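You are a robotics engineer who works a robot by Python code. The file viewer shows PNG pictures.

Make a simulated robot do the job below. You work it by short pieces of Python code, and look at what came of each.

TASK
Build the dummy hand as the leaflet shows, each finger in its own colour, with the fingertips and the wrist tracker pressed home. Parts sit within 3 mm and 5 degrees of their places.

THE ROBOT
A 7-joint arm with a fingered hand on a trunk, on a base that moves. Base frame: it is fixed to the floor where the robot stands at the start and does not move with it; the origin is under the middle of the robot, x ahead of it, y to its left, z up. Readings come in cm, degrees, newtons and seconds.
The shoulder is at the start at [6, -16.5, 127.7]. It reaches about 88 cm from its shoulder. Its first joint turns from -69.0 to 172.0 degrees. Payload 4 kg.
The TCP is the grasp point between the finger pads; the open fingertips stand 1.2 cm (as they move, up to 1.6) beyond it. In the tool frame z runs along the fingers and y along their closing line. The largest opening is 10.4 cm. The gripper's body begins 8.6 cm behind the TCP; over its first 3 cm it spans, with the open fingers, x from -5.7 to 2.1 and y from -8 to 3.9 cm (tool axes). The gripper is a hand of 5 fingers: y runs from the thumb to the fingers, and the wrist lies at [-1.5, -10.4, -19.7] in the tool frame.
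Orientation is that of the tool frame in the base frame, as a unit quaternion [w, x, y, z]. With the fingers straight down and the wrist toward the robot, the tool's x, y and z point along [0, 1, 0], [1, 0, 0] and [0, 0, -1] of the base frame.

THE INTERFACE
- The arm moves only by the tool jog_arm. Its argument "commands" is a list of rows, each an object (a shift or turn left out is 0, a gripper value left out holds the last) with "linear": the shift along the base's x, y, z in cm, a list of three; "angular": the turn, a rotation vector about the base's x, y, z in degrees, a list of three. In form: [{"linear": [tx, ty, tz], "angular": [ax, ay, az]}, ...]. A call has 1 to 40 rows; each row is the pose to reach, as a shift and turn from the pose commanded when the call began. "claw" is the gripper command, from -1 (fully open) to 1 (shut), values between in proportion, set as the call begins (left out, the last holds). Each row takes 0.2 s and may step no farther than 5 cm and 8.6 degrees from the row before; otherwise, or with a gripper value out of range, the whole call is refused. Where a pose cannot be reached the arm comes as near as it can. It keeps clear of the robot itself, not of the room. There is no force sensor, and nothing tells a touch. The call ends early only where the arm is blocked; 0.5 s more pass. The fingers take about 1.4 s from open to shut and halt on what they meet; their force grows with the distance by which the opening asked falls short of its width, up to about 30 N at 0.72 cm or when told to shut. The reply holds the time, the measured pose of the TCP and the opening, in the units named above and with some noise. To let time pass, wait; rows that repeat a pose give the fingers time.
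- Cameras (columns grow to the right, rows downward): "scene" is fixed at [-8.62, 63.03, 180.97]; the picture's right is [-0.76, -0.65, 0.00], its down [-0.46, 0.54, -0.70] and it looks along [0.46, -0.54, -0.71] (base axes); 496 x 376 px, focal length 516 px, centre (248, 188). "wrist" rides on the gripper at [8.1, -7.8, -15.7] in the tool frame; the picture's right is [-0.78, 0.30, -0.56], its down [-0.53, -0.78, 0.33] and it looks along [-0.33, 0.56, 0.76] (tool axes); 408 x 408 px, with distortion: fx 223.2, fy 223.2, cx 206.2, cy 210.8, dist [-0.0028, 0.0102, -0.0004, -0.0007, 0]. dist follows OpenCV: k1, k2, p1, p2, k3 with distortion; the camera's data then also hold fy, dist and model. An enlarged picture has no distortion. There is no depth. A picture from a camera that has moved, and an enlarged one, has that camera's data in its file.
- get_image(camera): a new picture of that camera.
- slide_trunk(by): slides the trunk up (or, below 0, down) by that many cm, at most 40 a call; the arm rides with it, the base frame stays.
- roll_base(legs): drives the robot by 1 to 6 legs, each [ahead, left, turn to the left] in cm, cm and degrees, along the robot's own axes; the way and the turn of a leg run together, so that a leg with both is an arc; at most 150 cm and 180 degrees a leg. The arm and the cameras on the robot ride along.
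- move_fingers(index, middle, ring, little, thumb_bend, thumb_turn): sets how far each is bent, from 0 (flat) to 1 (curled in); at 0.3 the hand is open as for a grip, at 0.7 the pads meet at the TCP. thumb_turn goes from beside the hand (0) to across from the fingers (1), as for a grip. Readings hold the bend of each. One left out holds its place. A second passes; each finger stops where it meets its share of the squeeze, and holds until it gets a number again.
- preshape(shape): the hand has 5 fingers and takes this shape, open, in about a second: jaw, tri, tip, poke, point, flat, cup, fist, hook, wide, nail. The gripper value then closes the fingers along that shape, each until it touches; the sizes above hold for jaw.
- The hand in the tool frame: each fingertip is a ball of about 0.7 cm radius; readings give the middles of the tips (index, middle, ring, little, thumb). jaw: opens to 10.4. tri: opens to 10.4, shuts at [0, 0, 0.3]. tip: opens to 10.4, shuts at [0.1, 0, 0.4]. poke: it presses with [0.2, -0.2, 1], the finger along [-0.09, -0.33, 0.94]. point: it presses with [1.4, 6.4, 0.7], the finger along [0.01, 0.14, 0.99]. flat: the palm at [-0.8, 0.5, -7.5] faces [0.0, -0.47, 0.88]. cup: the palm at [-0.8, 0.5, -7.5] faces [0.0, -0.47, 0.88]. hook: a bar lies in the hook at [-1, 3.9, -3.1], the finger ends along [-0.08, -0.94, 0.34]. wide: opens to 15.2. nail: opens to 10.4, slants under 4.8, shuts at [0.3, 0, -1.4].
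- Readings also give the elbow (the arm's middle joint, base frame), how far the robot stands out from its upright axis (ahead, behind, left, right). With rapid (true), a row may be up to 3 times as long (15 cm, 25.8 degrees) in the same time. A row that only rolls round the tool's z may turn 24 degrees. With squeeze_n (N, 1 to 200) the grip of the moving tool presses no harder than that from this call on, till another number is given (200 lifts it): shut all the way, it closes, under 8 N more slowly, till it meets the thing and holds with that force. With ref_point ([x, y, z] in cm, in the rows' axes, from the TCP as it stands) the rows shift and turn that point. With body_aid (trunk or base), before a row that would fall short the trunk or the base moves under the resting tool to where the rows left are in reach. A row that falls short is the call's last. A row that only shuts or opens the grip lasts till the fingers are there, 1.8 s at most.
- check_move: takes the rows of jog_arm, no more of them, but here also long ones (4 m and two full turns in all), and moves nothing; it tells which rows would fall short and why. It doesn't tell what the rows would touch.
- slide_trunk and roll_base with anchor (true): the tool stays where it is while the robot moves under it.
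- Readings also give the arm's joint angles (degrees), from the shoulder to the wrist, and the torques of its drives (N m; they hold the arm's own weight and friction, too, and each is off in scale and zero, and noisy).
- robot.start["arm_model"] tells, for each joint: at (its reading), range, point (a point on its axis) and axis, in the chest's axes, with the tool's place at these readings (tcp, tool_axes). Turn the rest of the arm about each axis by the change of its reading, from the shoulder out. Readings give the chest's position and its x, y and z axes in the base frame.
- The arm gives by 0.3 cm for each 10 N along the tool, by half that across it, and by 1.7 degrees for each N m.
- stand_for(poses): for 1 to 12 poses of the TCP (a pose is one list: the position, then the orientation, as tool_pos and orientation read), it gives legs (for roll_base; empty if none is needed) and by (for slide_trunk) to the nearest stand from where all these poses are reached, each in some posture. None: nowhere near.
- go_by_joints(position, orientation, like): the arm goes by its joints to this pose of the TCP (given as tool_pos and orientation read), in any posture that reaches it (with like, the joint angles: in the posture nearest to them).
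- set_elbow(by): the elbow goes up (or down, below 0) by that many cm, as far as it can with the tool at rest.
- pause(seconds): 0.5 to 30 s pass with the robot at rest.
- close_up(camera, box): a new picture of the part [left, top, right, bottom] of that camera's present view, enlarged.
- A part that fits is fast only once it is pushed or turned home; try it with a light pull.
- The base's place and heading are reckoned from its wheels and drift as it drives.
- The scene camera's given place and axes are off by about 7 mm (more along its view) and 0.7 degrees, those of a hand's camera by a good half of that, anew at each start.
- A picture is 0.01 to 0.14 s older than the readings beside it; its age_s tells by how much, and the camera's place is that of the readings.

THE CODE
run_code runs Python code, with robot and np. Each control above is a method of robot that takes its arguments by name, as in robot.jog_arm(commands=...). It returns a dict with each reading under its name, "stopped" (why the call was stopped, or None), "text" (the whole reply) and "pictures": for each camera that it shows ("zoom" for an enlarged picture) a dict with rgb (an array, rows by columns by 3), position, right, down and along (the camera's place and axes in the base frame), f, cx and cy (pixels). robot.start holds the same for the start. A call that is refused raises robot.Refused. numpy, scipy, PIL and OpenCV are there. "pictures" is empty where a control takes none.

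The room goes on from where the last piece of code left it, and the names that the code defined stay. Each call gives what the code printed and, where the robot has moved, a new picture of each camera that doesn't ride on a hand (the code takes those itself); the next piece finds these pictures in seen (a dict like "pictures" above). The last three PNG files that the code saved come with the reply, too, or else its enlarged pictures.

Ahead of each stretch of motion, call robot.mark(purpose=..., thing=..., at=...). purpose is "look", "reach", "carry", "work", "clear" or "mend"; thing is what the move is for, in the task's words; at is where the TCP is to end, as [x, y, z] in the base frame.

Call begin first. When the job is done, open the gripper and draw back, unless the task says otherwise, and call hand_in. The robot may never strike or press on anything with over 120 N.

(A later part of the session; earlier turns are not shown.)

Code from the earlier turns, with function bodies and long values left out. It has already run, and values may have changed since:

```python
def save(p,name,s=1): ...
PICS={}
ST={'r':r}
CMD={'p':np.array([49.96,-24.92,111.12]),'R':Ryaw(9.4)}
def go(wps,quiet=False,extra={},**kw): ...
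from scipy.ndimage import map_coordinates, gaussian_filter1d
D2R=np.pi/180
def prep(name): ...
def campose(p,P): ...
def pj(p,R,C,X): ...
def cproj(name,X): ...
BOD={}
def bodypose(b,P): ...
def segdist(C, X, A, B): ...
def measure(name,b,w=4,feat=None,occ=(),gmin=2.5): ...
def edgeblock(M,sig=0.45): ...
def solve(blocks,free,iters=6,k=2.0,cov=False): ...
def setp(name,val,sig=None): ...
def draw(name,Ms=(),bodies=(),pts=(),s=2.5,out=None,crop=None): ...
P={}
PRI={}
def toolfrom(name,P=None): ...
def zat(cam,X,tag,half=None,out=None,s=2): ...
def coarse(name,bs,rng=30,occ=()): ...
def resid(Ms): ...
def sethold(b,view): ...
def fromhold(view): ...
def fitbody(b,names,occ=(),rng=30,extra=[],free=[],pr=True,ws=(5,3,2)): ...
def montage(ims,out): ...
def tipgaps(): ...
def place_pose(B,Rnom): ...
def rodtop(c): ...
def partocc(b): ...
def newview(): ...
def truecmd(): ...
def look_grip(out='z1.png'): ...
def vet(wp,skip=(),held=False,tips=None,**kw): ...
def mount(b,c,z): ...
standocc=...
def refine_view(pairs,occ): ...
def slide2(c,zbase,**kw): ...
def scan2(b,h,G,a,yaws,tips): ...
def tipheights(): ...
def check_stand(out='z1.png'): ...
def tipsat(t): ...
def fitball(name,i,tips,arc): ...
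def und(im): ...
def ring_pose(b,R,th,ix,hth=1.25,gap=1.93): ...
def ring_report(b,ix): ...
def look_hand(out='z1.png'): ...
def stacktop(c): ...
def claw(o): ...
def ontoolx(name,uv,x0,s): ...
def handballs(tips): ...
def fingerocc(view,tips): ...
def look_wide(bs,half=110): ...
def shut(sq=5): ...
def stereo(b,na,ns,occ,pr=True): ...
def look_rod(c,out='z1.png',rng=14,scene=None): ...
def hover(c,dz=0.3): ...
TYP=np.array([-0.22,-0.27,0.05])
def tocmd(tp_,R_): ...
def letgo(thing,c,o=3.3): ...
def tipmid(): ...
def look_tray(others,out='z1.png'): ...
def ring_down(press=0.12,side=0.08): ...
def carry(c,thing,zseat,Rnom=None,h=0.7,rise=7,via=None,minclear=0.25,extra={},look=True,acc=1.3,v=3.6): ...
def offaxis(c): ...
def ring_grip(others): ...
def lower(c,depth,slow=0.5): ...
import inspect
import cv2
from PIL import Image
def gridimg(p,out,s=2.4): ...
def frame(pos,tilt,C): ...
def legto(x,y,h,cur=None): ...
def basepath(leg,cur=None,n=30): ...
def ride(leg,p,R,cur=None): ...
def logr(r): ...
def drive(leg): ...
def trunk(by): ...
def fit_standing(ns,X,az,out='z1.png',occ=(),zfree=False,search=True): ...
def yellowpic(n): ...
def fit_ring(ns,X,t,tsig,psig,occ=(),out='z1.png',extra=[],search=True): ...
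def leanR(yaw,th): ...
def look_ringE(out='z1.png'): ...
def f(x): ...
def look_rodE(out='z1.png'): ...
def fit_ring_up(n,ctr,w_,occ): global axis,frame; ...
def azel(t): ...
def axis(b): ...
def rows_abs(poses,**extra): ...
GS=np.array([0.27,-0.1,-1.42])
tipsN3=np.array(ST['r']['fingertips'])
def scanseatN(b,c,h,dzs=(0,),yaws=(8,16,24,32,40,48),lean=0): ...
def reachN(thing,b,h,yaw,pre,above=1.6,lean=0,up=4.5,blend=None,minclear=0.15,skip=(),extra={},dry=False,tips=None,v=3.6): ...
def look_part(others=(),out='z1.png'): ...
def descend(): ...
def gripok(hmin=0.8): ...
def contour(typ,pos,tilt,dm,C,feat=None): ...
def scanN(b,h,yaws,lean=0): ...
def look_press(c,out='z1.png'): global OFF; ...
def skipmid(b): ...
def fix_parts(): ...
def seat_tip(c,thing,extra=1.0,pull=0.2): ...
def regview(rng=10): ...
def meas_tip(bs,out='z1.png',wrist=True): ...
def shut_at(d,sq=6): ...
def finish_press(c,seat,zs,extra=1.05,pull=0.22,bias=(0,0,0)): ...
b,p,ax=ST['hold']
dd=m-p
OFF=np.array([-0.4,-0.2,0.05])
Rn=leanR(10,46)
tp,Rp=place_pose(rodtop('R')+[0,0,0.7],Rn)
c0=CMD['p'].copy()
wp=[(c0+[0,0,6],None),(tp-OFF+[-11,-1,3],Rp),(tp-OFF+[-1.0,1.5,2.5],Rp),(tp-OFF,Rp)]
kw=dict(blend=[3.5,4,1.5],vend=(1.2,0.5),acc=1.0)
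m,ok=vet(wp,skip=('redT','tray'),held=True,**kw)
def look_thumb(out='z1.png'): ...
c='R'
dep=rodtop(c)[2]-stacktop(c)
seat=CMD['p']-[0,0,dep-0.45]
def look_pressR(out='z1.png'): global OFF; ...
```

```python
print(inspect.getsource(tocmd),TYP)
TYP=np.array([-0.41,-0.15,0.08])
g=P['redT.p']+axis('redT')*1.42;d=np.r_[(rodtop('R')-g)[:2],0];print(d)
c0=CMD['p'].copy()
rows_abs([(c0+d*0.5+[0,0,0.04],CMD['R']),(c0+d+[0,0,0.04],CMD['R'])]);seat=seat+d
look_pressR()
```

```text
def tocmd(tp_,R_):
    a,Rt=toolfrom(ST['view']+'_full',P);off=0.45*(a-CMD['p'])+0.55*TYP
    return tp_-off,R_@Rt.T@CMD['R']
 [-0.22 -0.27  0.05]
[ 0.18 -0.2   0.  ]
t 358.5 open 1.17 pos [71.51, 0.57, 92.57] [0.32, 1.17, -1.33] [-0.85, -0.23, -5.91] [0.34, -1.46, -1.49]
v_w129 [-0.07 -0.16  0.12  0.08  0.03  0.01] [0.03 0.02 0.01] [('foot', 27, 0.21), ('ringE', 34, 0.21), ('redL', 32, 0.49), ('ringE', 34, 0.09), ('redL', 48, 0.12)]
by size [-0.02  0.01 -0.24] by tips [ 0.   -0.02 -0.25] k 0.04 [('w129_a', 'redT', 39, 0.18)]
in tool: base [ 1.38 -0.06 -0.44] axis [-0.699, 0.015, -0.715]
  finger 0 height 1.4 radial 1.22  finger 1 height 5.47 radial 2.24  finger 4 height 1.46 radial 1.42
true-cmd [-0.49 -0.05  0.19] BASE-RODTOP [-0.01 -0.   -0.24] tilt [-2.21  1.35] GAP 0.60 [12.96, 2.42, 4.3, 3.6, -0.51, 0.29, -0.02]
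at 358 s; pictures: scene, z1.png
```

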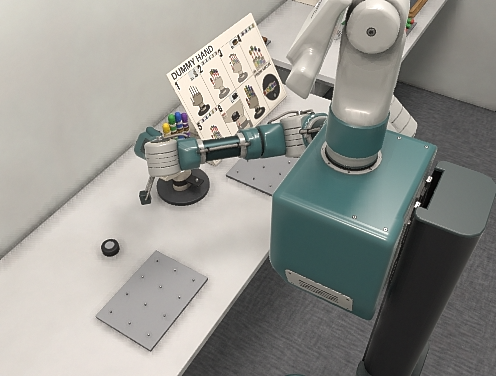

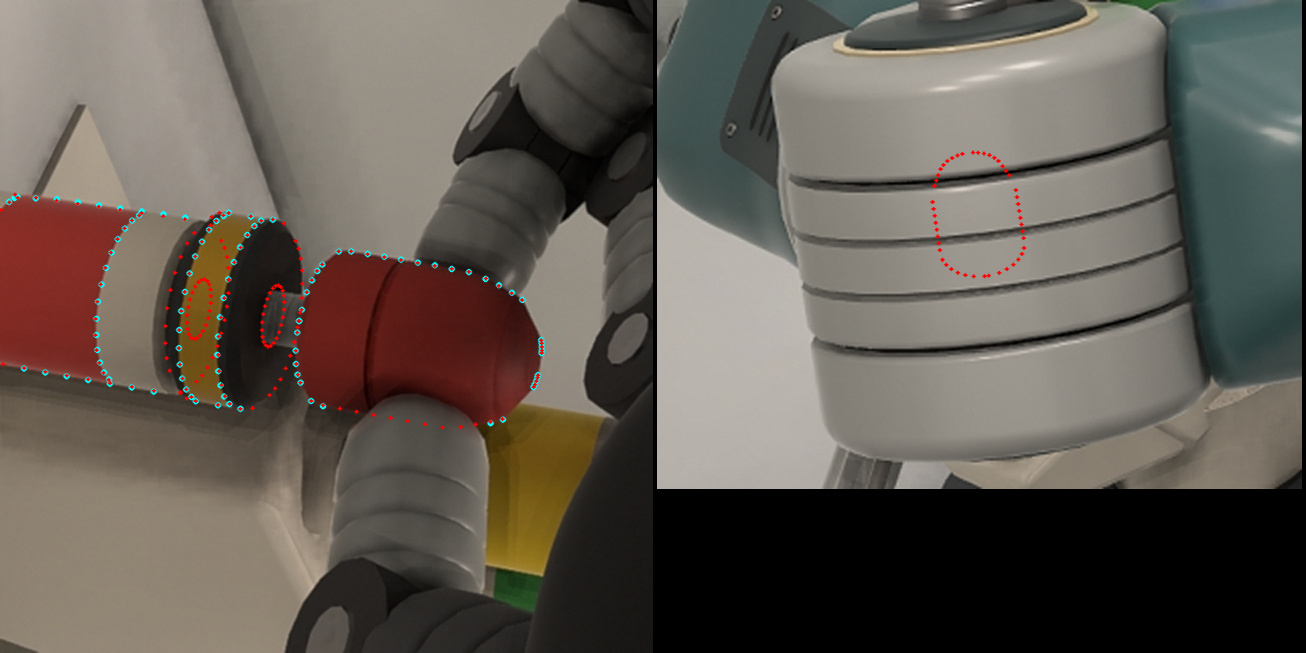

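```python
robot.mark(purpose='work',thing='red fingertip',at=[float(x) for x in seat+OFF])
c0=CMD['p'].copy();d=np.array([0.08,-0.08,0])
rows_abs([(c0+d*k+[0,0,-z],CMD['R']) for k,z in ((0.5,0.05),(0.7,0.2),(0.9,0.4),(1,0.6))],squeeze_n=18);seat=seat+d
print('err',np.array(ST['r']['tool_pos'])-CMD['p'],'to seat cmd',CMD['p'][2]-seat[2]);look_pressR()
```

```text
t 359.4 open 1.12 pos [71.43, 0.57, 92.4] [0.27, 1.14, -1.42] [-0.92, -0.27, -5.88] [0.18, -1.41, -1.62]
err [-0.52  0.24  0.51] to seat cmd -0.1699145612525541
v_w130 [-0.07 -0.17  0.09 -0.02  0.04  0.03] [0.02 0.02 0.01] [('foot', 27, 0.21), ('ringE', 34, 0.26), ('redL', 35, 0.54), ('ringE', 34, 0.09), ('redL', 48, 0.15)]
by size [-0.   -0.01 -0.4 ] by tips [ 0.02 -0.04 -0.41] k 0.04 [('w130_a', 'redT', 39, 0.21)]
in tool: base [ 1.34 -0.12 -0.56] axis [-0.721, 0.061, -0.69]
  finger 0 height 1.44 radial 1.18  finger 1 height 5.29 radial 2.33  finger 4 height 1.49 radial 1.39
true-cmd [-0.49 -0.04  0.52] BASE-RODTOP [ 0.01 -0.03 -0.4 ] tilt [ 0.58 -0.21] GAP 0.44 [9.65, 2.39, 2.82, 2.35, 0.13, 0.29, 0.07]
at 359 s; pictures: scene, z1.png
```

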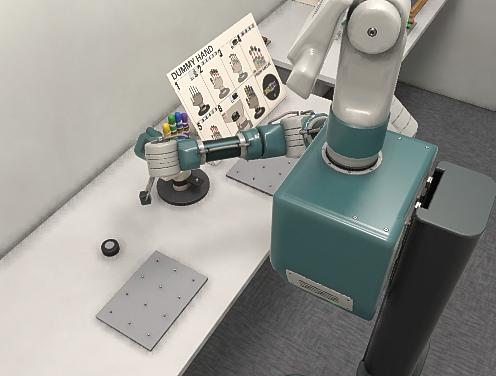

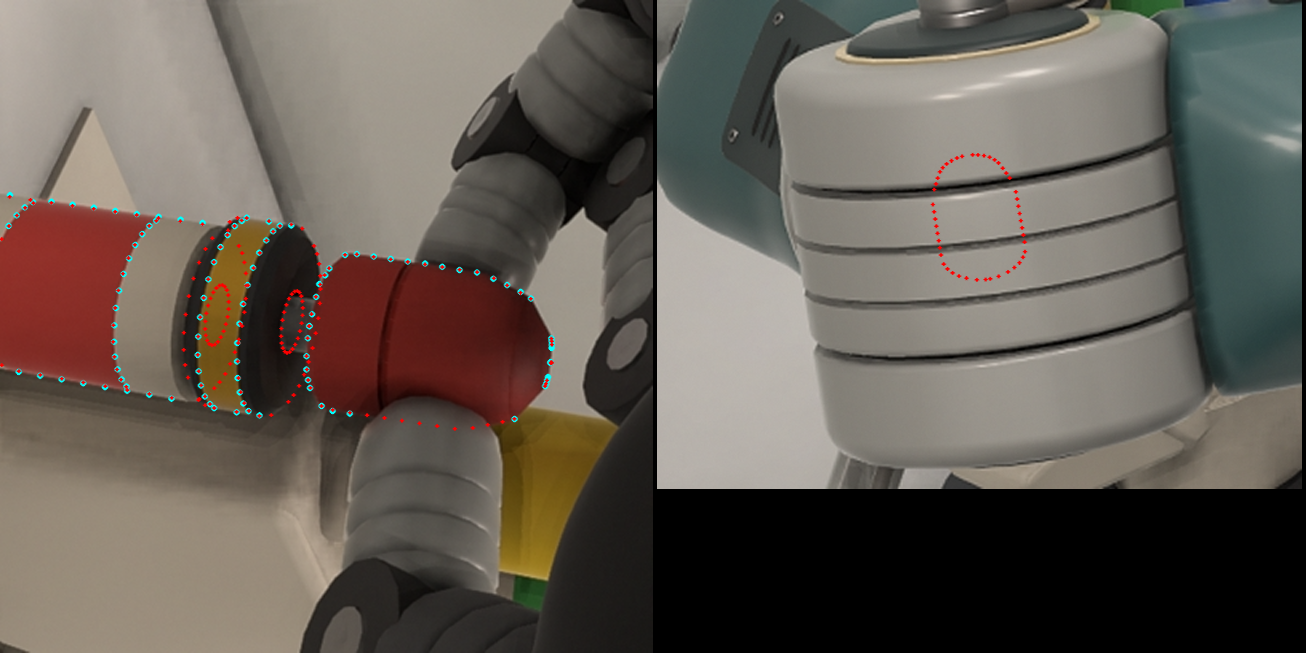

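```python
rows_abs([(seat+[0.01,-0.01,z],CMD['R']) for z in (-0.45,-0.8,-1.1,-1.2,-1.2)])
print('err',np.array(ST['r']['tool_pos'])-CMD['p']);look_pressR()
```

```text
t 360.5 open 1.16 pos [71.6, 0.53, 91.74] [0.34, 1.11, -1.44] [-0.92, -0.27, -5.88] [0.11, -1.43, -1.56]
err [-0.36  0.21  0.88]
v_w131 [-0.07 -0.15  0.11  0.03  0.02  0.01] [0.02 0.02 0.01] [('foot', 27, 0.22), ('ringE', 34, 0.25), ('redL', 47, 0.51), ('ringE', 34, 0.06), ('redL', 47, 0.17)]
by size [-0.05  0.05 -0.84] by tips [-0.06  0.06 -0.84] k -0.01 [('w131_a', 'redT', 24, 0.24)]
in tool: base [ 1.32 -0.18 -0.71] axis [-0.778, 0.118, -0.618]
  finger 0 height 1.37 radial 1.14  finger 1 height 4.93 radial 2.74  finger 4 height 1.32 radial 1.42
true-cmd [-0.48 -0.03  1.  ] BASE-RODTOP [-0.06  0.05 -0.84] tilt [ 4.2  -5.06] GAP 0.00 [5.82, 2.42, 1.13, 1.08, 1.59, 0.69, 0.2]
at 361 s; pictures: scene, z1.png
```

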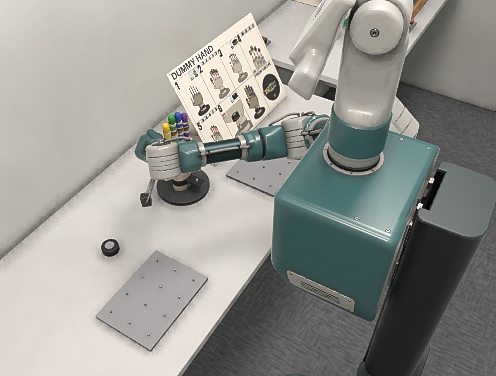

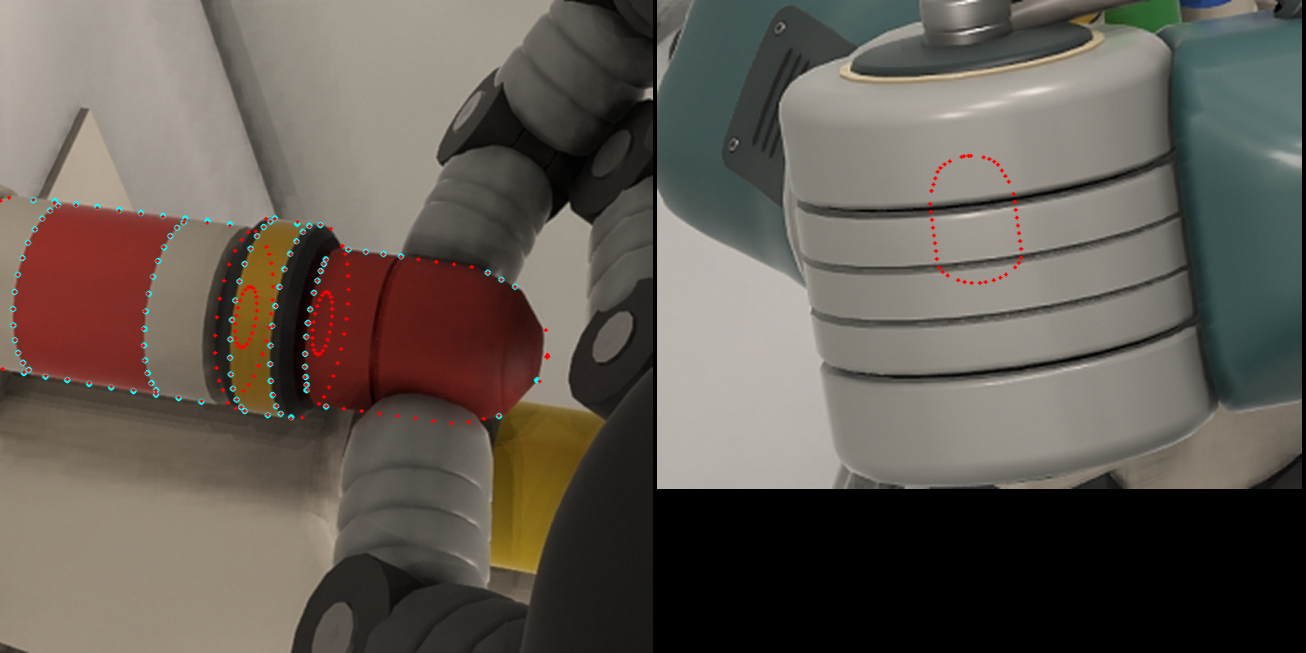

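```python
rows_abs([(seat+np.array([-0.06,0.09,0])*k+[0,0,z],CMD['R']) for k,z in ((0.3,-0.7),(0.7,-0.25),(1,0.05),(1,0.25))])
print('err',np.array(ST['r']['tool_pos'])-CMD['p']);setp('redT.t',[0,0],15);ST['hold']=(ST['hold'][0],ST['hold'][1]+[0.1,0,0.1],np.array([-0.72,0.03,-0.69]));look_pressR()
```

```text
t 361.8 open 0.83 pos [71.56, 0.51, 92.09] [0.31, 1.04, -1.29] [-0.86, -0.14, -5.93] [0.24, -1.3, -1.43]
err [-0.33  0.09 -0.22]
v_w132 [ 0.04 -0.27  0.09 -0.04  0.1   0.02] [0.02 0.02 0.01] [('foot', 27, 0.21), ('ringE', 34, 0.31), ('redL', 41, 0.4), ('ringE', 34, 0.08), ('redL', 48, 0.19)]
by size [ 0.05 -0.09 -0.82] by tips [-0.06  0.06 -0.78] k -0.19 [('w132_a', 'redT', 35, 0.21)]
in tool: base [ 1.48 -0.11 -0.43] axis [-0.781, 0.135, -0.61]
  finger 0 height 1.6 radial 0.94  finger 1 height 5.18 radial 2.99  finger 4 height 1.42 radial 1.4
true-cmd [-0.45 -0.12 -0.1 ] BASE-RODTOP [-0.   -0.01 -0.8 ] tilt [ 6.15 -4.8 ] GAP 0.04 [18.42, 4.44, 6.61, 6.02, -2.31, 0.04, -0.13]
at 362 s; pictures: scene, z1.png
```

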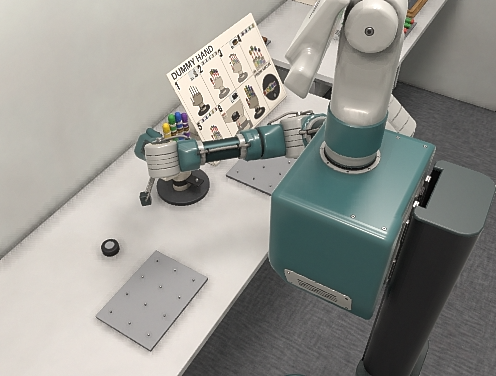

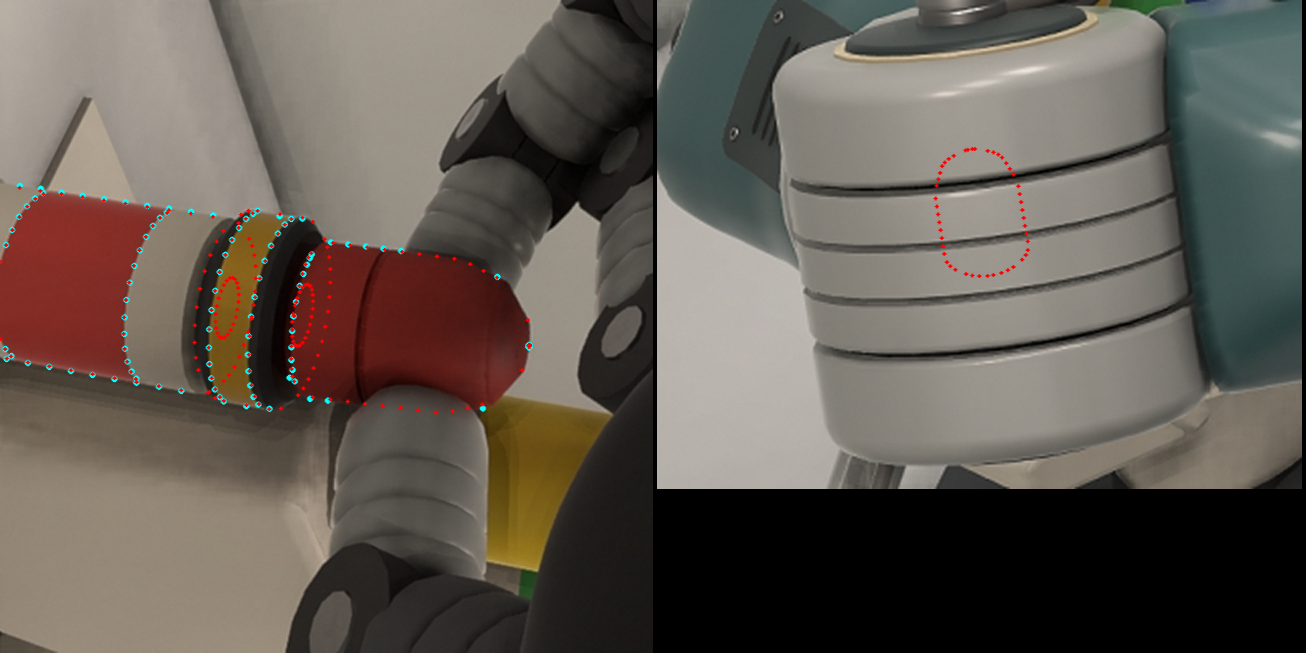

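```python
def seam_pts(n,b,h,R_=0.868,occ=(),w=5):
    pos,tilt=bodypose(b,P);C=campose(prep(n),P)[1];a,e1,e2,D,da=frame(pos,tilt,C)
    img=PICS[n]['rgb'].astype(float).sum(2);out=[]
    for ph in np.linspace(-72,72,37)*D2R:
        X=pos+h*a+R_*(np.cos(ph)*e1+np.sin(ph)*e2)
        if any(segdist(C,X[None],A,B)[0]<r_ for A,B,r_ in occ) if False else False: continue
        u0,u1=cproj(n,np.array([X,X+a*0.01]));d=(u1-u0)/np.linalg.norm(u1-u0)
        s=np.arange(-w-2,w+2.01,0.25);t_=np.array([-d[1],d[0]])
        pr=np.mean([map_coordinates(img,[(u0[1]+s*d[1]+k*t_[1])-0.5,(u0[0]+s*d[0]+k*t_[0])-0.5],order=3) for k in (-1,0,1)],0)
        g=gaussian_filter1d(pr,4,order=2,mode='nearest');g[:8]=-9;g[-8:]=-9;i=np.argmax(g)
        if 8<i<len(s)-9 and g[i]>0.05:
            off=0.5*(g[i-1]-g[i+1])/(g[i-1]-2*g[i]+g[i+1]);out.append((ph,u0+d*(s[i]+off*0.25),d,g[i]))
    return out
def seam_block(n,b,hname,pts,R_=0.868,sig=0.25):
    def f(P):
        pos,tilt=bodypose(b,P);p=prep(n);Rc,C=campose(p,P);a,e1,e2,D,da=frame(pos,tilt,C)
        X=np.array([pos+P[hname][0]*a+R_*(np.cos(ph)*e1+np.sin(ph)*e2) for ph,_,_,_ in pts]);u=pj(p,Rc,C,X)
        return np.array([(u[i]-pts[i][1])@pts[i][2]/sig for i in range(len(pts))])
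    return (f,[b+'.p',b+'.t',hname],True,'')
setp('seam',[0.85],0.1)
def fit_seam(n,b,p0,t0,out=None,feat=('sil','top'),occ=()):
    setp(b+'.p',p0,[0.3,0.3,0.3]);setp(b+'.t',t0,15)
    for w in (6,3,3):
        pts=seam_pts(n,b,P['seam'][0],w=w);M=measure(n,b,w=3,feat=feat,occ=occ)
        sd=solve([edgeblock(M),seam_block(n,b,'seam',pts)],[b+'.p',b+'.t','seam'],iters=4)
    res=seam_block(n,b,'seam',pts)[0](P)*0.25
    print(n,'pos',P[b+'.p'],'tilt',P[b+'.t'],'sd',sd[b+'.t'],'seam',P['seam'].round(3),len(pts),np.median(abs(res)).round(2),resid([M]))
    if out: draw(n,[M],pts=[],s=2,out=out);im=np.array(Image.open(out)).copy();[cv2.circle(im,(int(u[0]*2),int(u[1]*2)),2,(255,255,0),-1) for _,u,_,_ in pts];Image.fromarray(im).save(out)
keepE=(P['redT.p'].copy(),P['redT.t'].copy())
fit_seam('w125_a','redT',[56.04,-27.39,77.1],[0,0],feat=None,out='z2.png')
setp('seam',P['seam'].copy(),0.01)
occ=fingerocc(ST['view'],ST['r']['fingertips'])
n=zat('wrist',rodtop('R')+[0,0,0.3],'h',half=34)
fit_seam(n,'redT',np.r_[rodtop('R')[:2],stacktop('R')],[0,0],out='z1.png',occ=occ);print(P['redT.p']-rodtop('R'))
```

```text
w125_a pos [ 56.14 -27.53  77.09] tilt [-1.29  1.4 ] sd [0.19 0.29] seam [0.73] 28 0.19 [('w125_a', 'redT', 37, 0.25)]
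w132_h pos [71.01  1.77 91.49] tilt [ 2.42 -0.56] sd [0.23 0.32] seam [0.71] 14 0.75 [('w132_h', 'redT', 25, 0.21)]
[-0.13  0.16 -0.74]
at 362 s; pictures: z2.png, z1.png
```

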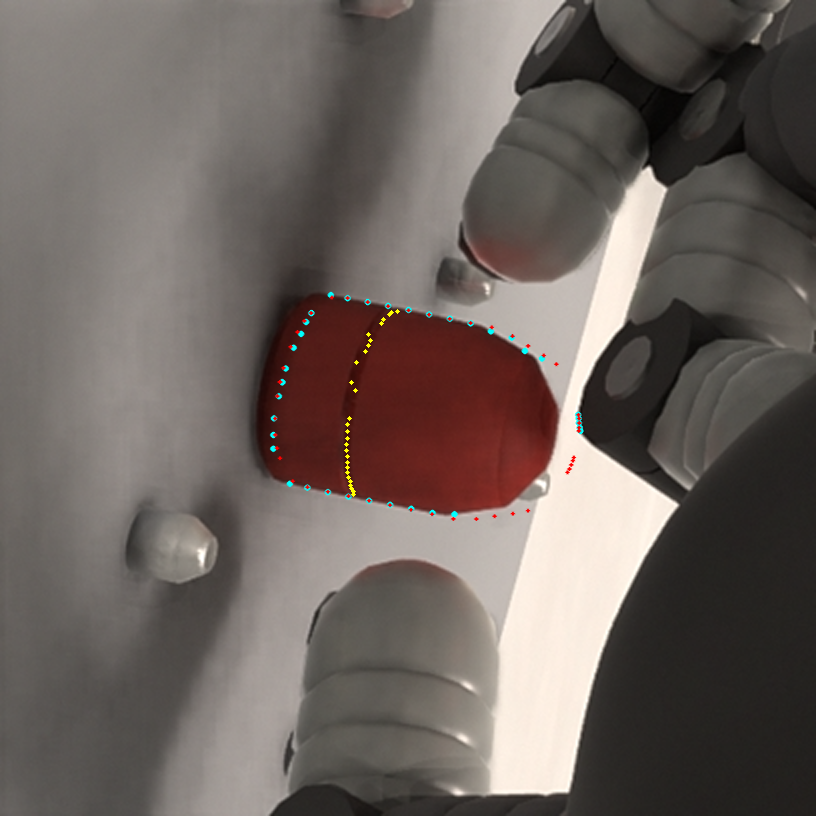

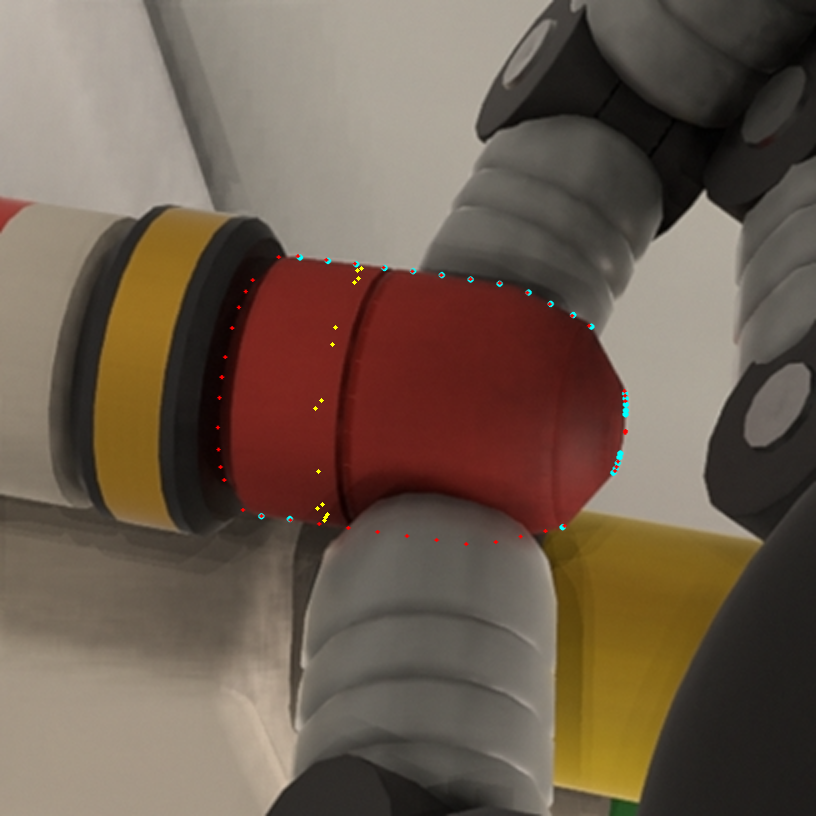

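```python
def fit_seam(n,b,p0,t0,out=None,feat=('sil','top'),occ=(),psig=0.3):
    setp(b+'.p',p0,psig);setp(b+'.t',t0,15);setp('seam',[0.86],0.1)
    for w in (8,4,3):
        pts=seam_pts(n,b,P['seam'][0],w=w);g=np.median([p_[3] for p_ in pts]);pts=[p_ for p_ in pts if p_[3]>0.4*g]
        M=measure(n,b,w=4,feat=feat,occ=occ)
        sd=solve([edgeblock(M),seam_block(n,b,'seam',pts)],[b+'.p',b+'.t','seam'],iters=4)
    res=seam_block(n,b,'seam',pts)[0](P)*0.25
    print(n,'pos',P[b+'.p']-rodtop('R'),'tilt',P[b+'.t'],'sd',sd[b+'.t'],'seam',P['seam'].round(3),len(pts),np.median(abs(res)).round(2),resid([M]))
    if out: draw(n,[M],pts=[],s=2,out=out);im=np.array(Image.open(out)).copy();[cv2.circle(im,(int(u[0]*2),int(u[1]*2)),2,(255,255,0),-1) for _,u,_,_ in pts];Image.fromarray(im).save(out)
for nm,dz,tt in (('w127_a',[0.09,0.07,0.69],[1.4,0]),('w128_a',[0,0,-0.19],[-6.8,8.6]),('w129_a',[0,0,-0.24],[-2,1.3]),('w130_a',[0,0,-0.4],[0.6,0]),('w131_a',[0,0,-0.83],[0,0]),('w132_a',[0,0,-0.82],[0,0])):
    vv=nm.split('_')[0];fit_seam(nm,'redT',rodtop('R')+dz,tt,occ=fingerocc(vv,ST['r']['fingertips']),out='z2.png' if nm=='w127_a' else None)
fit_seam(n,'redT',rodtop('R')+[0,0,-0.82],[0,0],occ=occ,out='z1.png')
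```

```text
w127_a pos [0.06 0.11 0.71] tilt [1.12 0.14] sd [0.15 0.2 ] seam [0.85] 37 0.04 [('w127_a', 'redT', 21, 0.08)]
w128_a pos [-0.08  0.09 -0.2 ] tilt [-5.45  6.63] sd [0.19 0.26] seam [0.86] 35 0.08 [('w128_a', 'redT', 23, 0.08)]
w129_a pos [-0.09  0.1  -0.22] tilt [-2.15  1.32] sd [0.16 0.24] seam [0.87] 36 0.04 [('w129_a', 'redT', 25, 0.11)]
w130_a pos [-0.1   0.11 -0.38] tilt [ 0.57 -0.33] sd [0.16 0.25] seam [0.88] 35 0.07 [('w130_a', 'redT', 25, 0.17)]
w131_a pos [-0.09  0.09 -0.84] tilt [ 0.65 -0.14] sd [0.16 0.25] seam [0.86] 33 0.07 [('w131_a', 'redT', 18, 0.12)]
w132_a pos [-0.06  0.06 -0.76] tilt [1.23 1.42] sd [0.15 0.2 ] seam [0.86] 37 0.05 [('w132_a', 'redT', 25, 0.1)]
w132_h pos [-0.07  0.07 -0.75] tilt [0.89 1.84] sd [0.12 0.16] seam [0.86] 37 0.08 [('w132_h', 'redT', 25, 0.1)]
at 362 s; pictures: z2.png, z1.png
```

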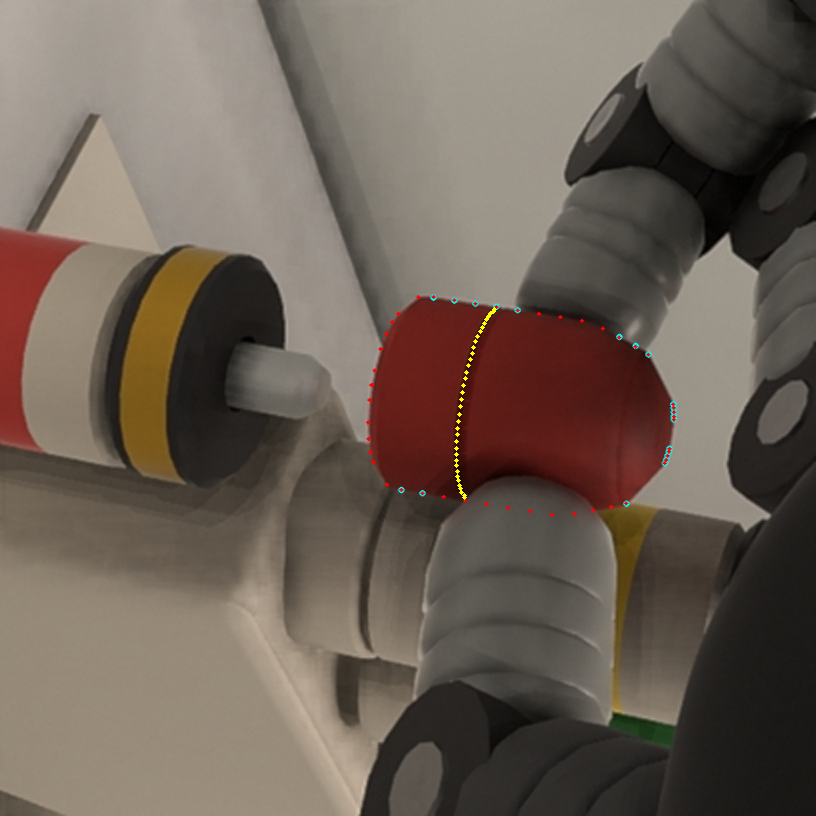

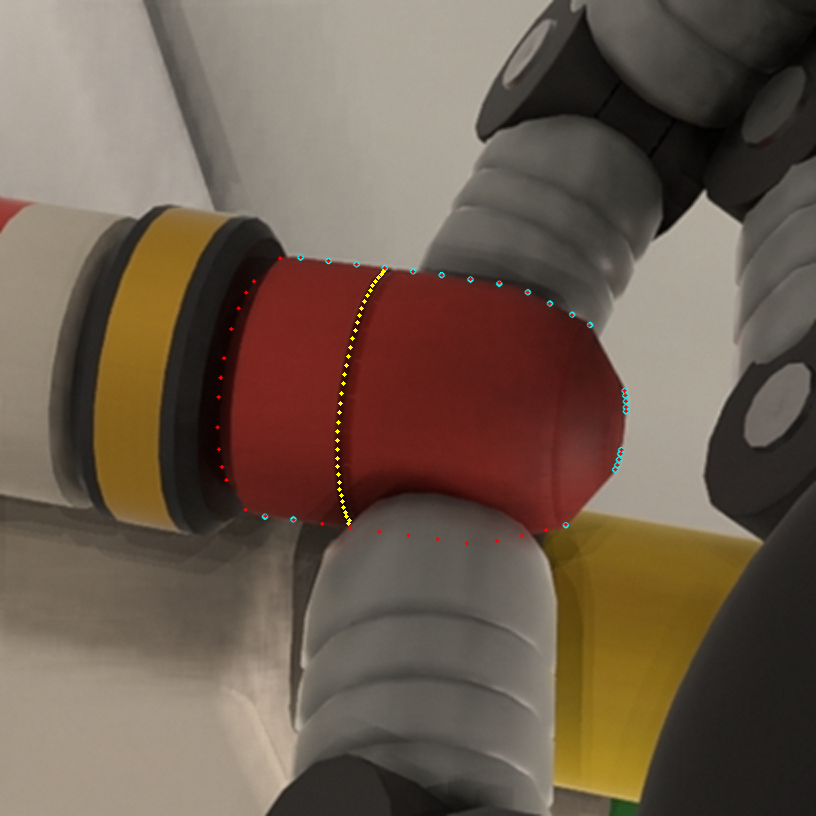

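```python
letgo('red fingertip','R',o=3.0)
def regthumb():
    v=newview();vn='v_'+v;occ=fingerocc(v,ST['r']['fingertips'])
    na=zat('wrist',rodtop('R')-[0,0,0.8],'a',half=45);nf=zat('wrist',P['foot.p']+[0,2,9],'f',half=115)
    allm=[m for m in BOD if BOD[m].get('on')];mounted=[m for m in allm if m!='redT'];mo=[o for m in allm for o in partocc(m)]
    d=coarse(nf,mounted+['foot'],16,occ,sig=0.12);P[vn]=P[vn]-np.r_[d,0,0,0]
    for w in (5,3,2):
        Mr=[measure(nf,'foot',w=min(w,4),occ=occ+mo+standocc)]+[measure(n_,m,w=min(w,4),feat=('sil','b0','b1'),occ=occ+[o for m2 in allm if BOD[m2]['on']!=BOD[m]['on'] for o in partocc(m2)]) for n_ in (na,nf) for m in mounted]
        Mr=[M for M in Mr if (M['wt']>0).sum()>5];solve([edgeblock(M,0.35 if M['b']=='foot' else 1.0) for M in Mr],[vn],iters=3)
    return v,na,occ
OFF=np.array([-0.41,-0.15,0.08]);v,na,occ=regthumb();print(truecmd(),stacktop('R'))
fit_seam(na,'redT',rodtop('R')+[0,0,-0.82],[0,0],occ=occ,out='z1.png');mount('redT','R',91.392)
```

```text
t 363.3 open 3.07 [[0.21, 2.16, -1.49], [-0.84, -0.26, -4.79], [-2.53, -0.72, -5.79], [-3.62, -0.84, -6.26], [0.23, -2.3, -1.57]]
[-0.4  -0.14  0.17] 93.93591863764853
w133_a pos [-0.11  0.11 -0.66] tilt [2.12 1.1 ] sd [0.18 0.39] seam [0.88] 29 0.14 [('w133_a', 'redT', 34, 0.15)]
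at 363 s; pictures: scene, z1.png
```

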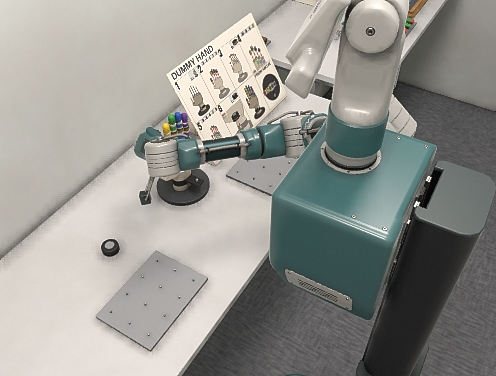

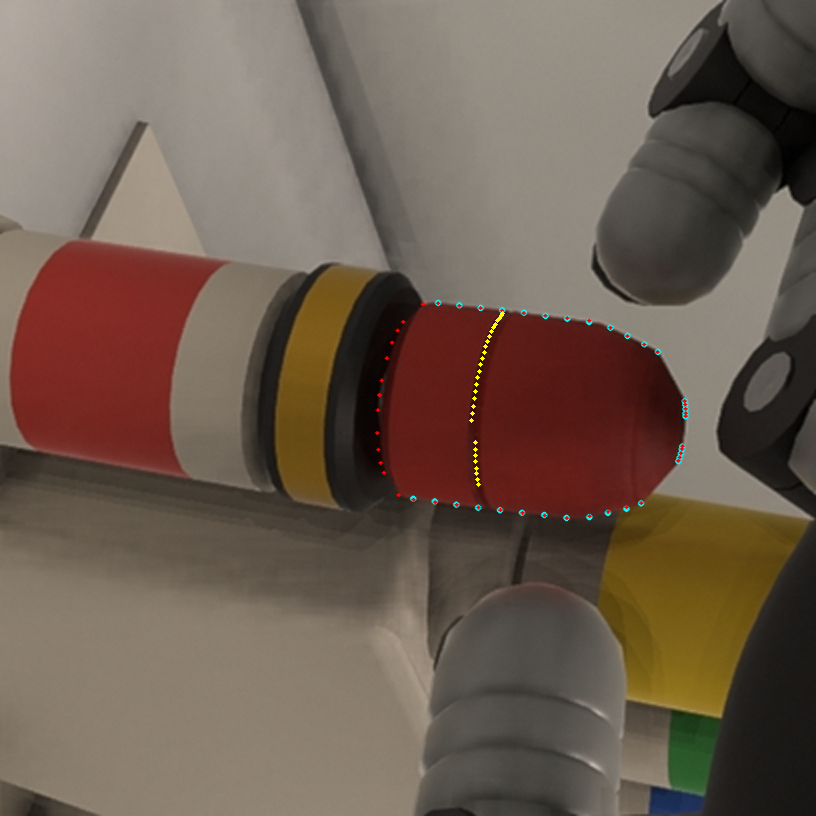

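```python
a,Rt=toolfrom(na,P);print('pinch mid - rod axis',a+Rt@GS-np.r_[rodtop('R')[:2],91.392])
# the stand's foot in the fixed camera
ns=zat('scene',P['foot.p']+[0,0,1],'ft',half=34);M=measure(ns,'foot',w=3,occ=standocc);print(resid([M]));draw(ns,[M],s=1.6,out='z2.png')
def gap_from(nm,b,c,z0):
    keep=(P[b+'.p'].copy(),PRI[b+'.p'],P[b+'.t'].copy(),PRI[b+'.t']);vv=prep(nm).get('view')
    occ=[o for m2 in BOD if BOD[m2].get('on') and BOD[m2]['on']!=c for o in partocc(m2)]+(fingerocc(vv,tipsN3) if PICS[nm]['cam']=='wrist' else [])
    setp(b+'.p',np.r_[P['rod'+c+'.p'][:2],z0],[0.04,0.04,0.3]);setp(b+'.t',[0,0],3);setp('seam',[0.86],0.01)
    for w in (5,3,3):
        pts=seam_pts(nm,b,0.86,w=w);g=np.median([p_[3] for p_ in pts]);pts=[p_ for p_ in pts if p_[3]>0.4*g]
        M=measure(nm,b,w=3,feat=('sil','top'),occ=occ);sd=solve([edgeblock(M),seam_block(nm,b,'seam',pts)],[b+'.p',b+'.t'],iters=4)
    print(nm,b,'offset',P[b+'.p']-np.r_[P['rod'+c+'.p'][:2],z0],'tilt',P[b+'.t'],len(pts),resid([M])[0][2:])
    P[b+'.p'],PRI[b+'.p'],P[b+'.t'],PRI[b+'.t']=keep
print([k for k in PICS if k.endswith('_st')][-6:])
for b,c in (('yellowT','Y'),('greenT','G'),('blueT','B'),('purpleT','P')):
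    gap_from('s125_st',b,c,PRI[b+'.p'][0][2])
save(PICS['s125_st'],'z1.png',2)
```

```text
pinch mid - rod axis [ 0.01 -0.17  1.87]
[('s133_ft', 'foot', 37, 0.24)]
['s103_st', 's104_st', 's111_st', 's112_st', 's119_st', 's125_st']
s125_st yellowT offset [-0.01 -0.04 -0.07] tilt [3.78 0.17] 31 (34, 0.39)
s125_st greenT offset [-0.01 -0.03 -0.1 ] tilt [ 3.35 -1.02] 30 (32, 0.27)
s125_st blueT offset [-0.01 -0.03 -0.1 ] tilt [ 2.51 -1.68] 26 (23, 0.34)
s125_st purpleT offset [ 0.01 -0.   -0.04] tilt [ 1.46 -1.81] 29 (21, 0.42)
at 363 s; pictures: z2.png, z1.png
```

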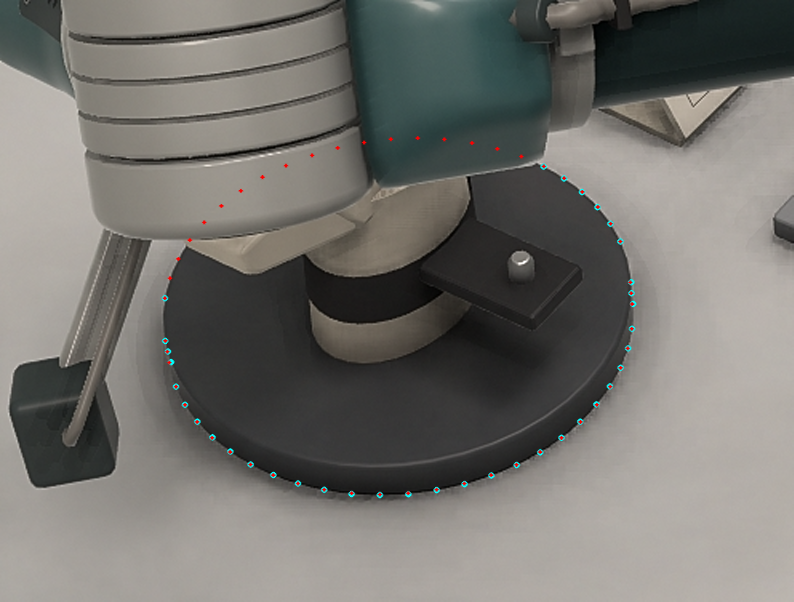

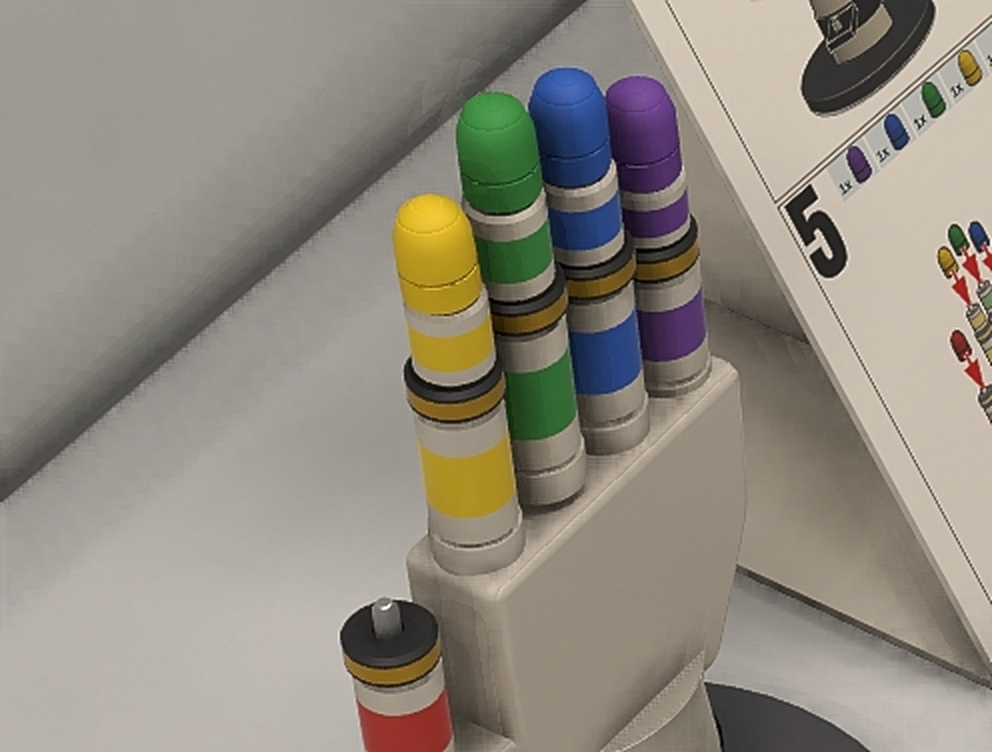

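```python
robot.mark(purpose='mend',thing='red fingertip',at=[float(x) for x in np.r_[rodtop('R')[:2],91.392+1.45]-Rt@GS])
d=np.r_[rodtop('R')[:2],91.392+0.15+1.45]-(a+Rt@GS);print(d)
c0=CMD['p'].copy();rows_abs([(c0+d,CMD['R'])]*4,claw=1,squeeze_n=12);print(ST['r']['joint torques'])
def look_red(z,out='z1.png'):
    global OFF
    keep=OFF.copy();OFF=np.array([OFF[0],OFF[1],ST['r']['tool_pos'][2]-CMD['p'][2]+0.1]);v,na,occ=regthumb();OFF=keep
    best=None
    for dz in (-0.15,0,0.15):
        setp('redT.p',rodtop('R')+[0,0,z+dz],0.3);setp('redT.t',[0,0],15);M=measure(na,'redT',w=5,feat=('top',),occ=occ);solve([edgeblock(M)],['redT.p'],iters=2)
        M=measure(na,'redT',w=3,feat=('top',),occ=occ);sc=(M['wt']>0).sum()-10*resid([M])[0][3] if (M['wt']>0).sum() else -9
        if best is None or sc>best[0]: best=(sc,P['redT.p'][2])
    fit_seam(na,'redT',np.r_[rodtop('R')[:2],best[1]],[0,0],occ=occ,out=out,psig=[0.05,0.05,0.3])
    sethold('redT',v);tipgaps();print('GAP %.2f'%(P['redT.p'][2]-91.392),'true-cmd',truecmd(),'err',np.array(ST['r']['tool_pos'])-CMD['p'],ST['r']['joint torques'])
look_red(-0.68)
```

```text
[-0.01  0.17 -0.27]
t 364.6 open 1.38 pos [71.57, 0.68, 92.03] [0.27, 1.33, -1.32] [-0.84, -0.26, -4.79] [0.19, -1.43, -1.59]
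[13.54, 2.37, 4.43, 4.64, -0.65, -0.15, -0.1]
w134_a pos [-0.    0.   -0.69] tilt [0.44 0.49] sd [0.16 0.22] seam [0.85] 36 0.07 [('w134_a', 'redT', 24, 0.2)]
in tool: base [ 1.31 -0.11 -0.42] axis [-0.714, 0.058, -0.697]
  finger 0 height 1.45 radial 1.36  finger 1 height 4.57 radial 1.68  finger 4 height 1.54 radial 1.41
GAP 0.15 true-cmd [-0.46 -0.15  0.16] err [-0.31  0.09 -0.01] [13.54, 2.37, 4.43, 4.64, -0.65, -0.15, -0.1]
at 365 s; pictures: scene, z1.png
```

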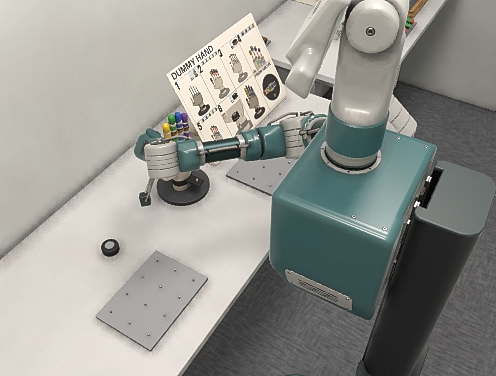

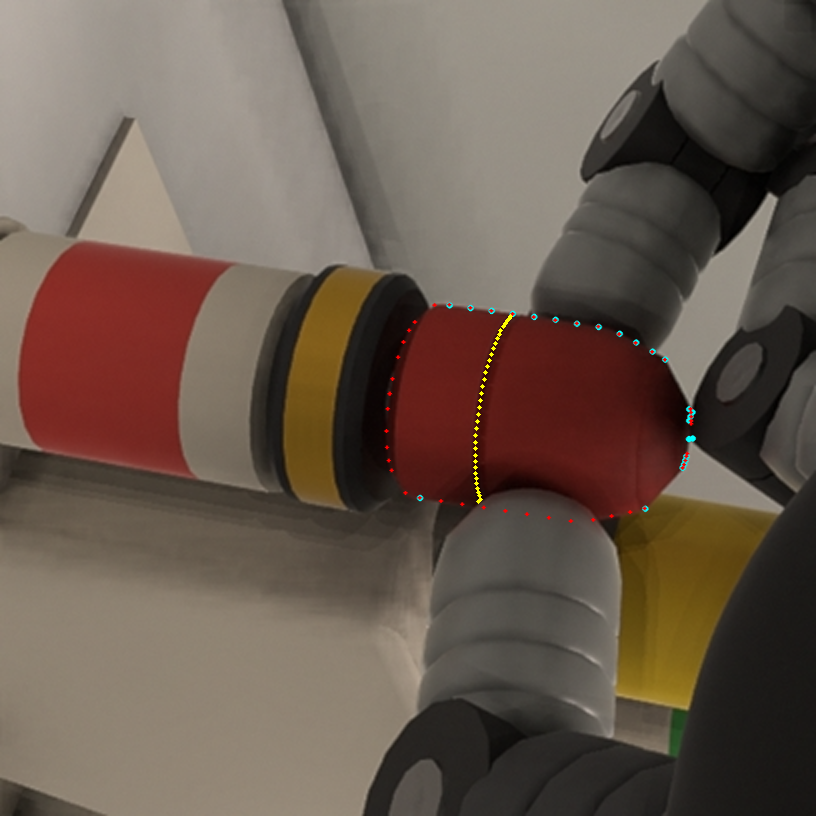

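```python
cN=CMD['p'].copy()
rows_abs([(cN+[0,0,z],CMD['R']) for z in (0.1,0.22)]);look_red(-0.65)
```

```text
t 365.4 open 1.06 pos [71.49, 0.72, 92.15] [0.36, 1.23, -1.43] [-0.9, -0.33, -5.66] [0.32, -1.44, -1.46]
w135_a pos [-0.01  0.02 -0.68] tilt [0.12 0.72] sd [0.16 0.25] seam [0.85] 34 0.07 [('w135_a', 'redT', 21, 0.1)]
in tool: base [ 1.4  -0.15 -0.39] axis [-0.712, 0.051, -0.7]
  finger 0 height 1.54 radial 1.3  finger 1 height 5.32 radial 2.2  finger 4 height 1.45 radial 1.37
GAP 0.16 true-cmd [-0.43 -0.17  0.03] err [-0.39  0.13 -0.11] [15.44, 2.93, 5.05, 5.07, -1.36, 0.16, 0.0]
at 365 s; pictures: scene, z1.png
```

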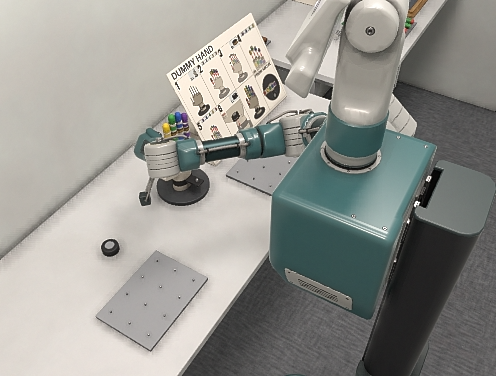

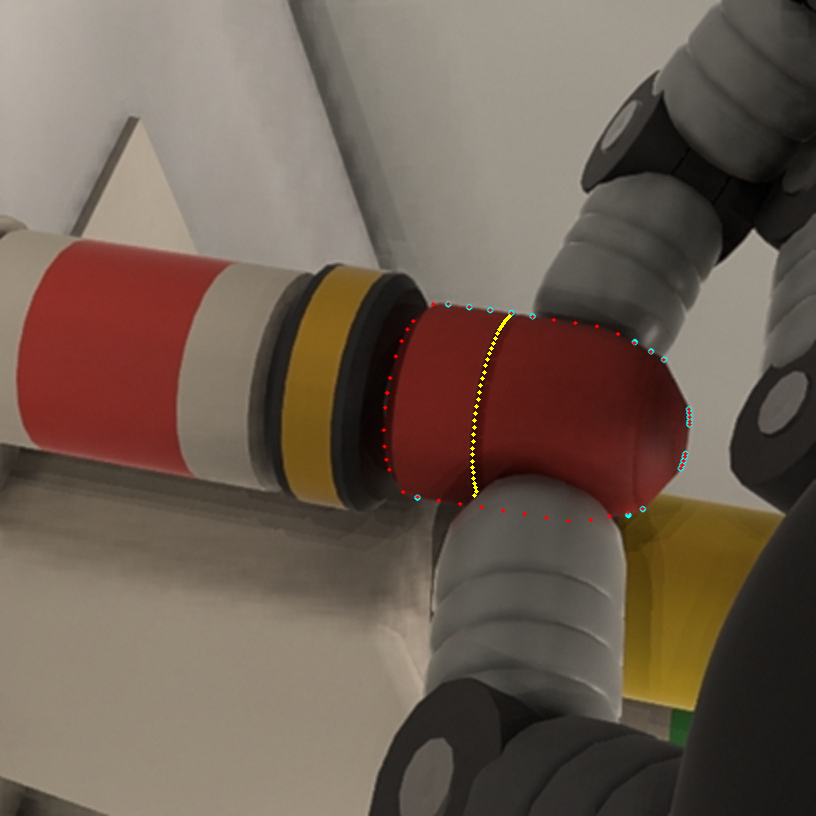

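```python
robot.mark(purpose='work',thing='red fingertip',at=[float(x) for x in cN+OFF-[0,0,0.15]])
bias=np.array([0.04,-0.08,0])
rows_abs([(cN+bias*k+[0,0,z],CMD['R']) for k,z in ((0.1,-0.05),(0.4,-0.45),(0.8,-0.85),(1,-1.15),(1,-1.2))],squeeze_n=18)
look_red(-0.84,'z2.png');assert P['redT.p'][2]-91.392<0.06
rows_abs([(cN+bias*k+[0,0,z],CMD['R']) for k,z in ((0.6,-0.8),(0.2,-0.4),(0,-0.15),(0,-0.05))])
look_red(-0.84)
```

```text
t 366.7 open 1.19 pos [71.66, 0.54, 91.81] [0.59, 1.13, -1.37] [-0.92, -0.22, -5.84] [0.03, -1.36, -1.6]
w136_a pos [-0.04  0.   -0.9 ] tilt [ 5.26 -5.65] sd [0.2  0.31] seam [0.82] 30 0.35 [('w136_a', 'redT', 7, 0.25)]
in tool: base [ 1.31 -0.22 -0.54] axis [-0.784, 0.136, -0.606]
  finger 0 height 1.25 radial 1.21  finger 1 height 4.96 radial 2.91  finger 4 height 1.49 radial 1.36
GAP -0.06 true-cmd [-0.42 -0.14  1.07] err [-0.26  0.03  0.97] [4.98, 1.35, 0.69, 1.5, 1.9, 1.01, 0.26]
t 367.7 open 1.09 pos [71.6, 0.73, 91.96] [0.59, 1.13, -1.37] [-0.92, -0.22, -5.84] [0.21, -1.38, -1.49]
w137_a pos [-0.05  0.   -0.81] tilt [3.63 1.35] sd [0.16 0.24] seam [0.85] 34 0.04 [('w137_a', 'redT', 19, 0.24)]
in tool: base [ 1.34 -0.22 -0.48] axis [-0.706, 0.118, -0.698]
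  finger 0 height 1.31 radial 1.21  finger 1 height 5.34 radial 2.31  finger 4 height 1.37 radial 1.33
GAP 0.03 true-cmd [-0.39 -0.2   0.08] err [-0.28  0.14 -0.03] [13.97, 2.02, 4.28, 5.27, -0.49, 0.51, -0.03]
at 368 s; pictures: scene, z2.png, z1.png
```

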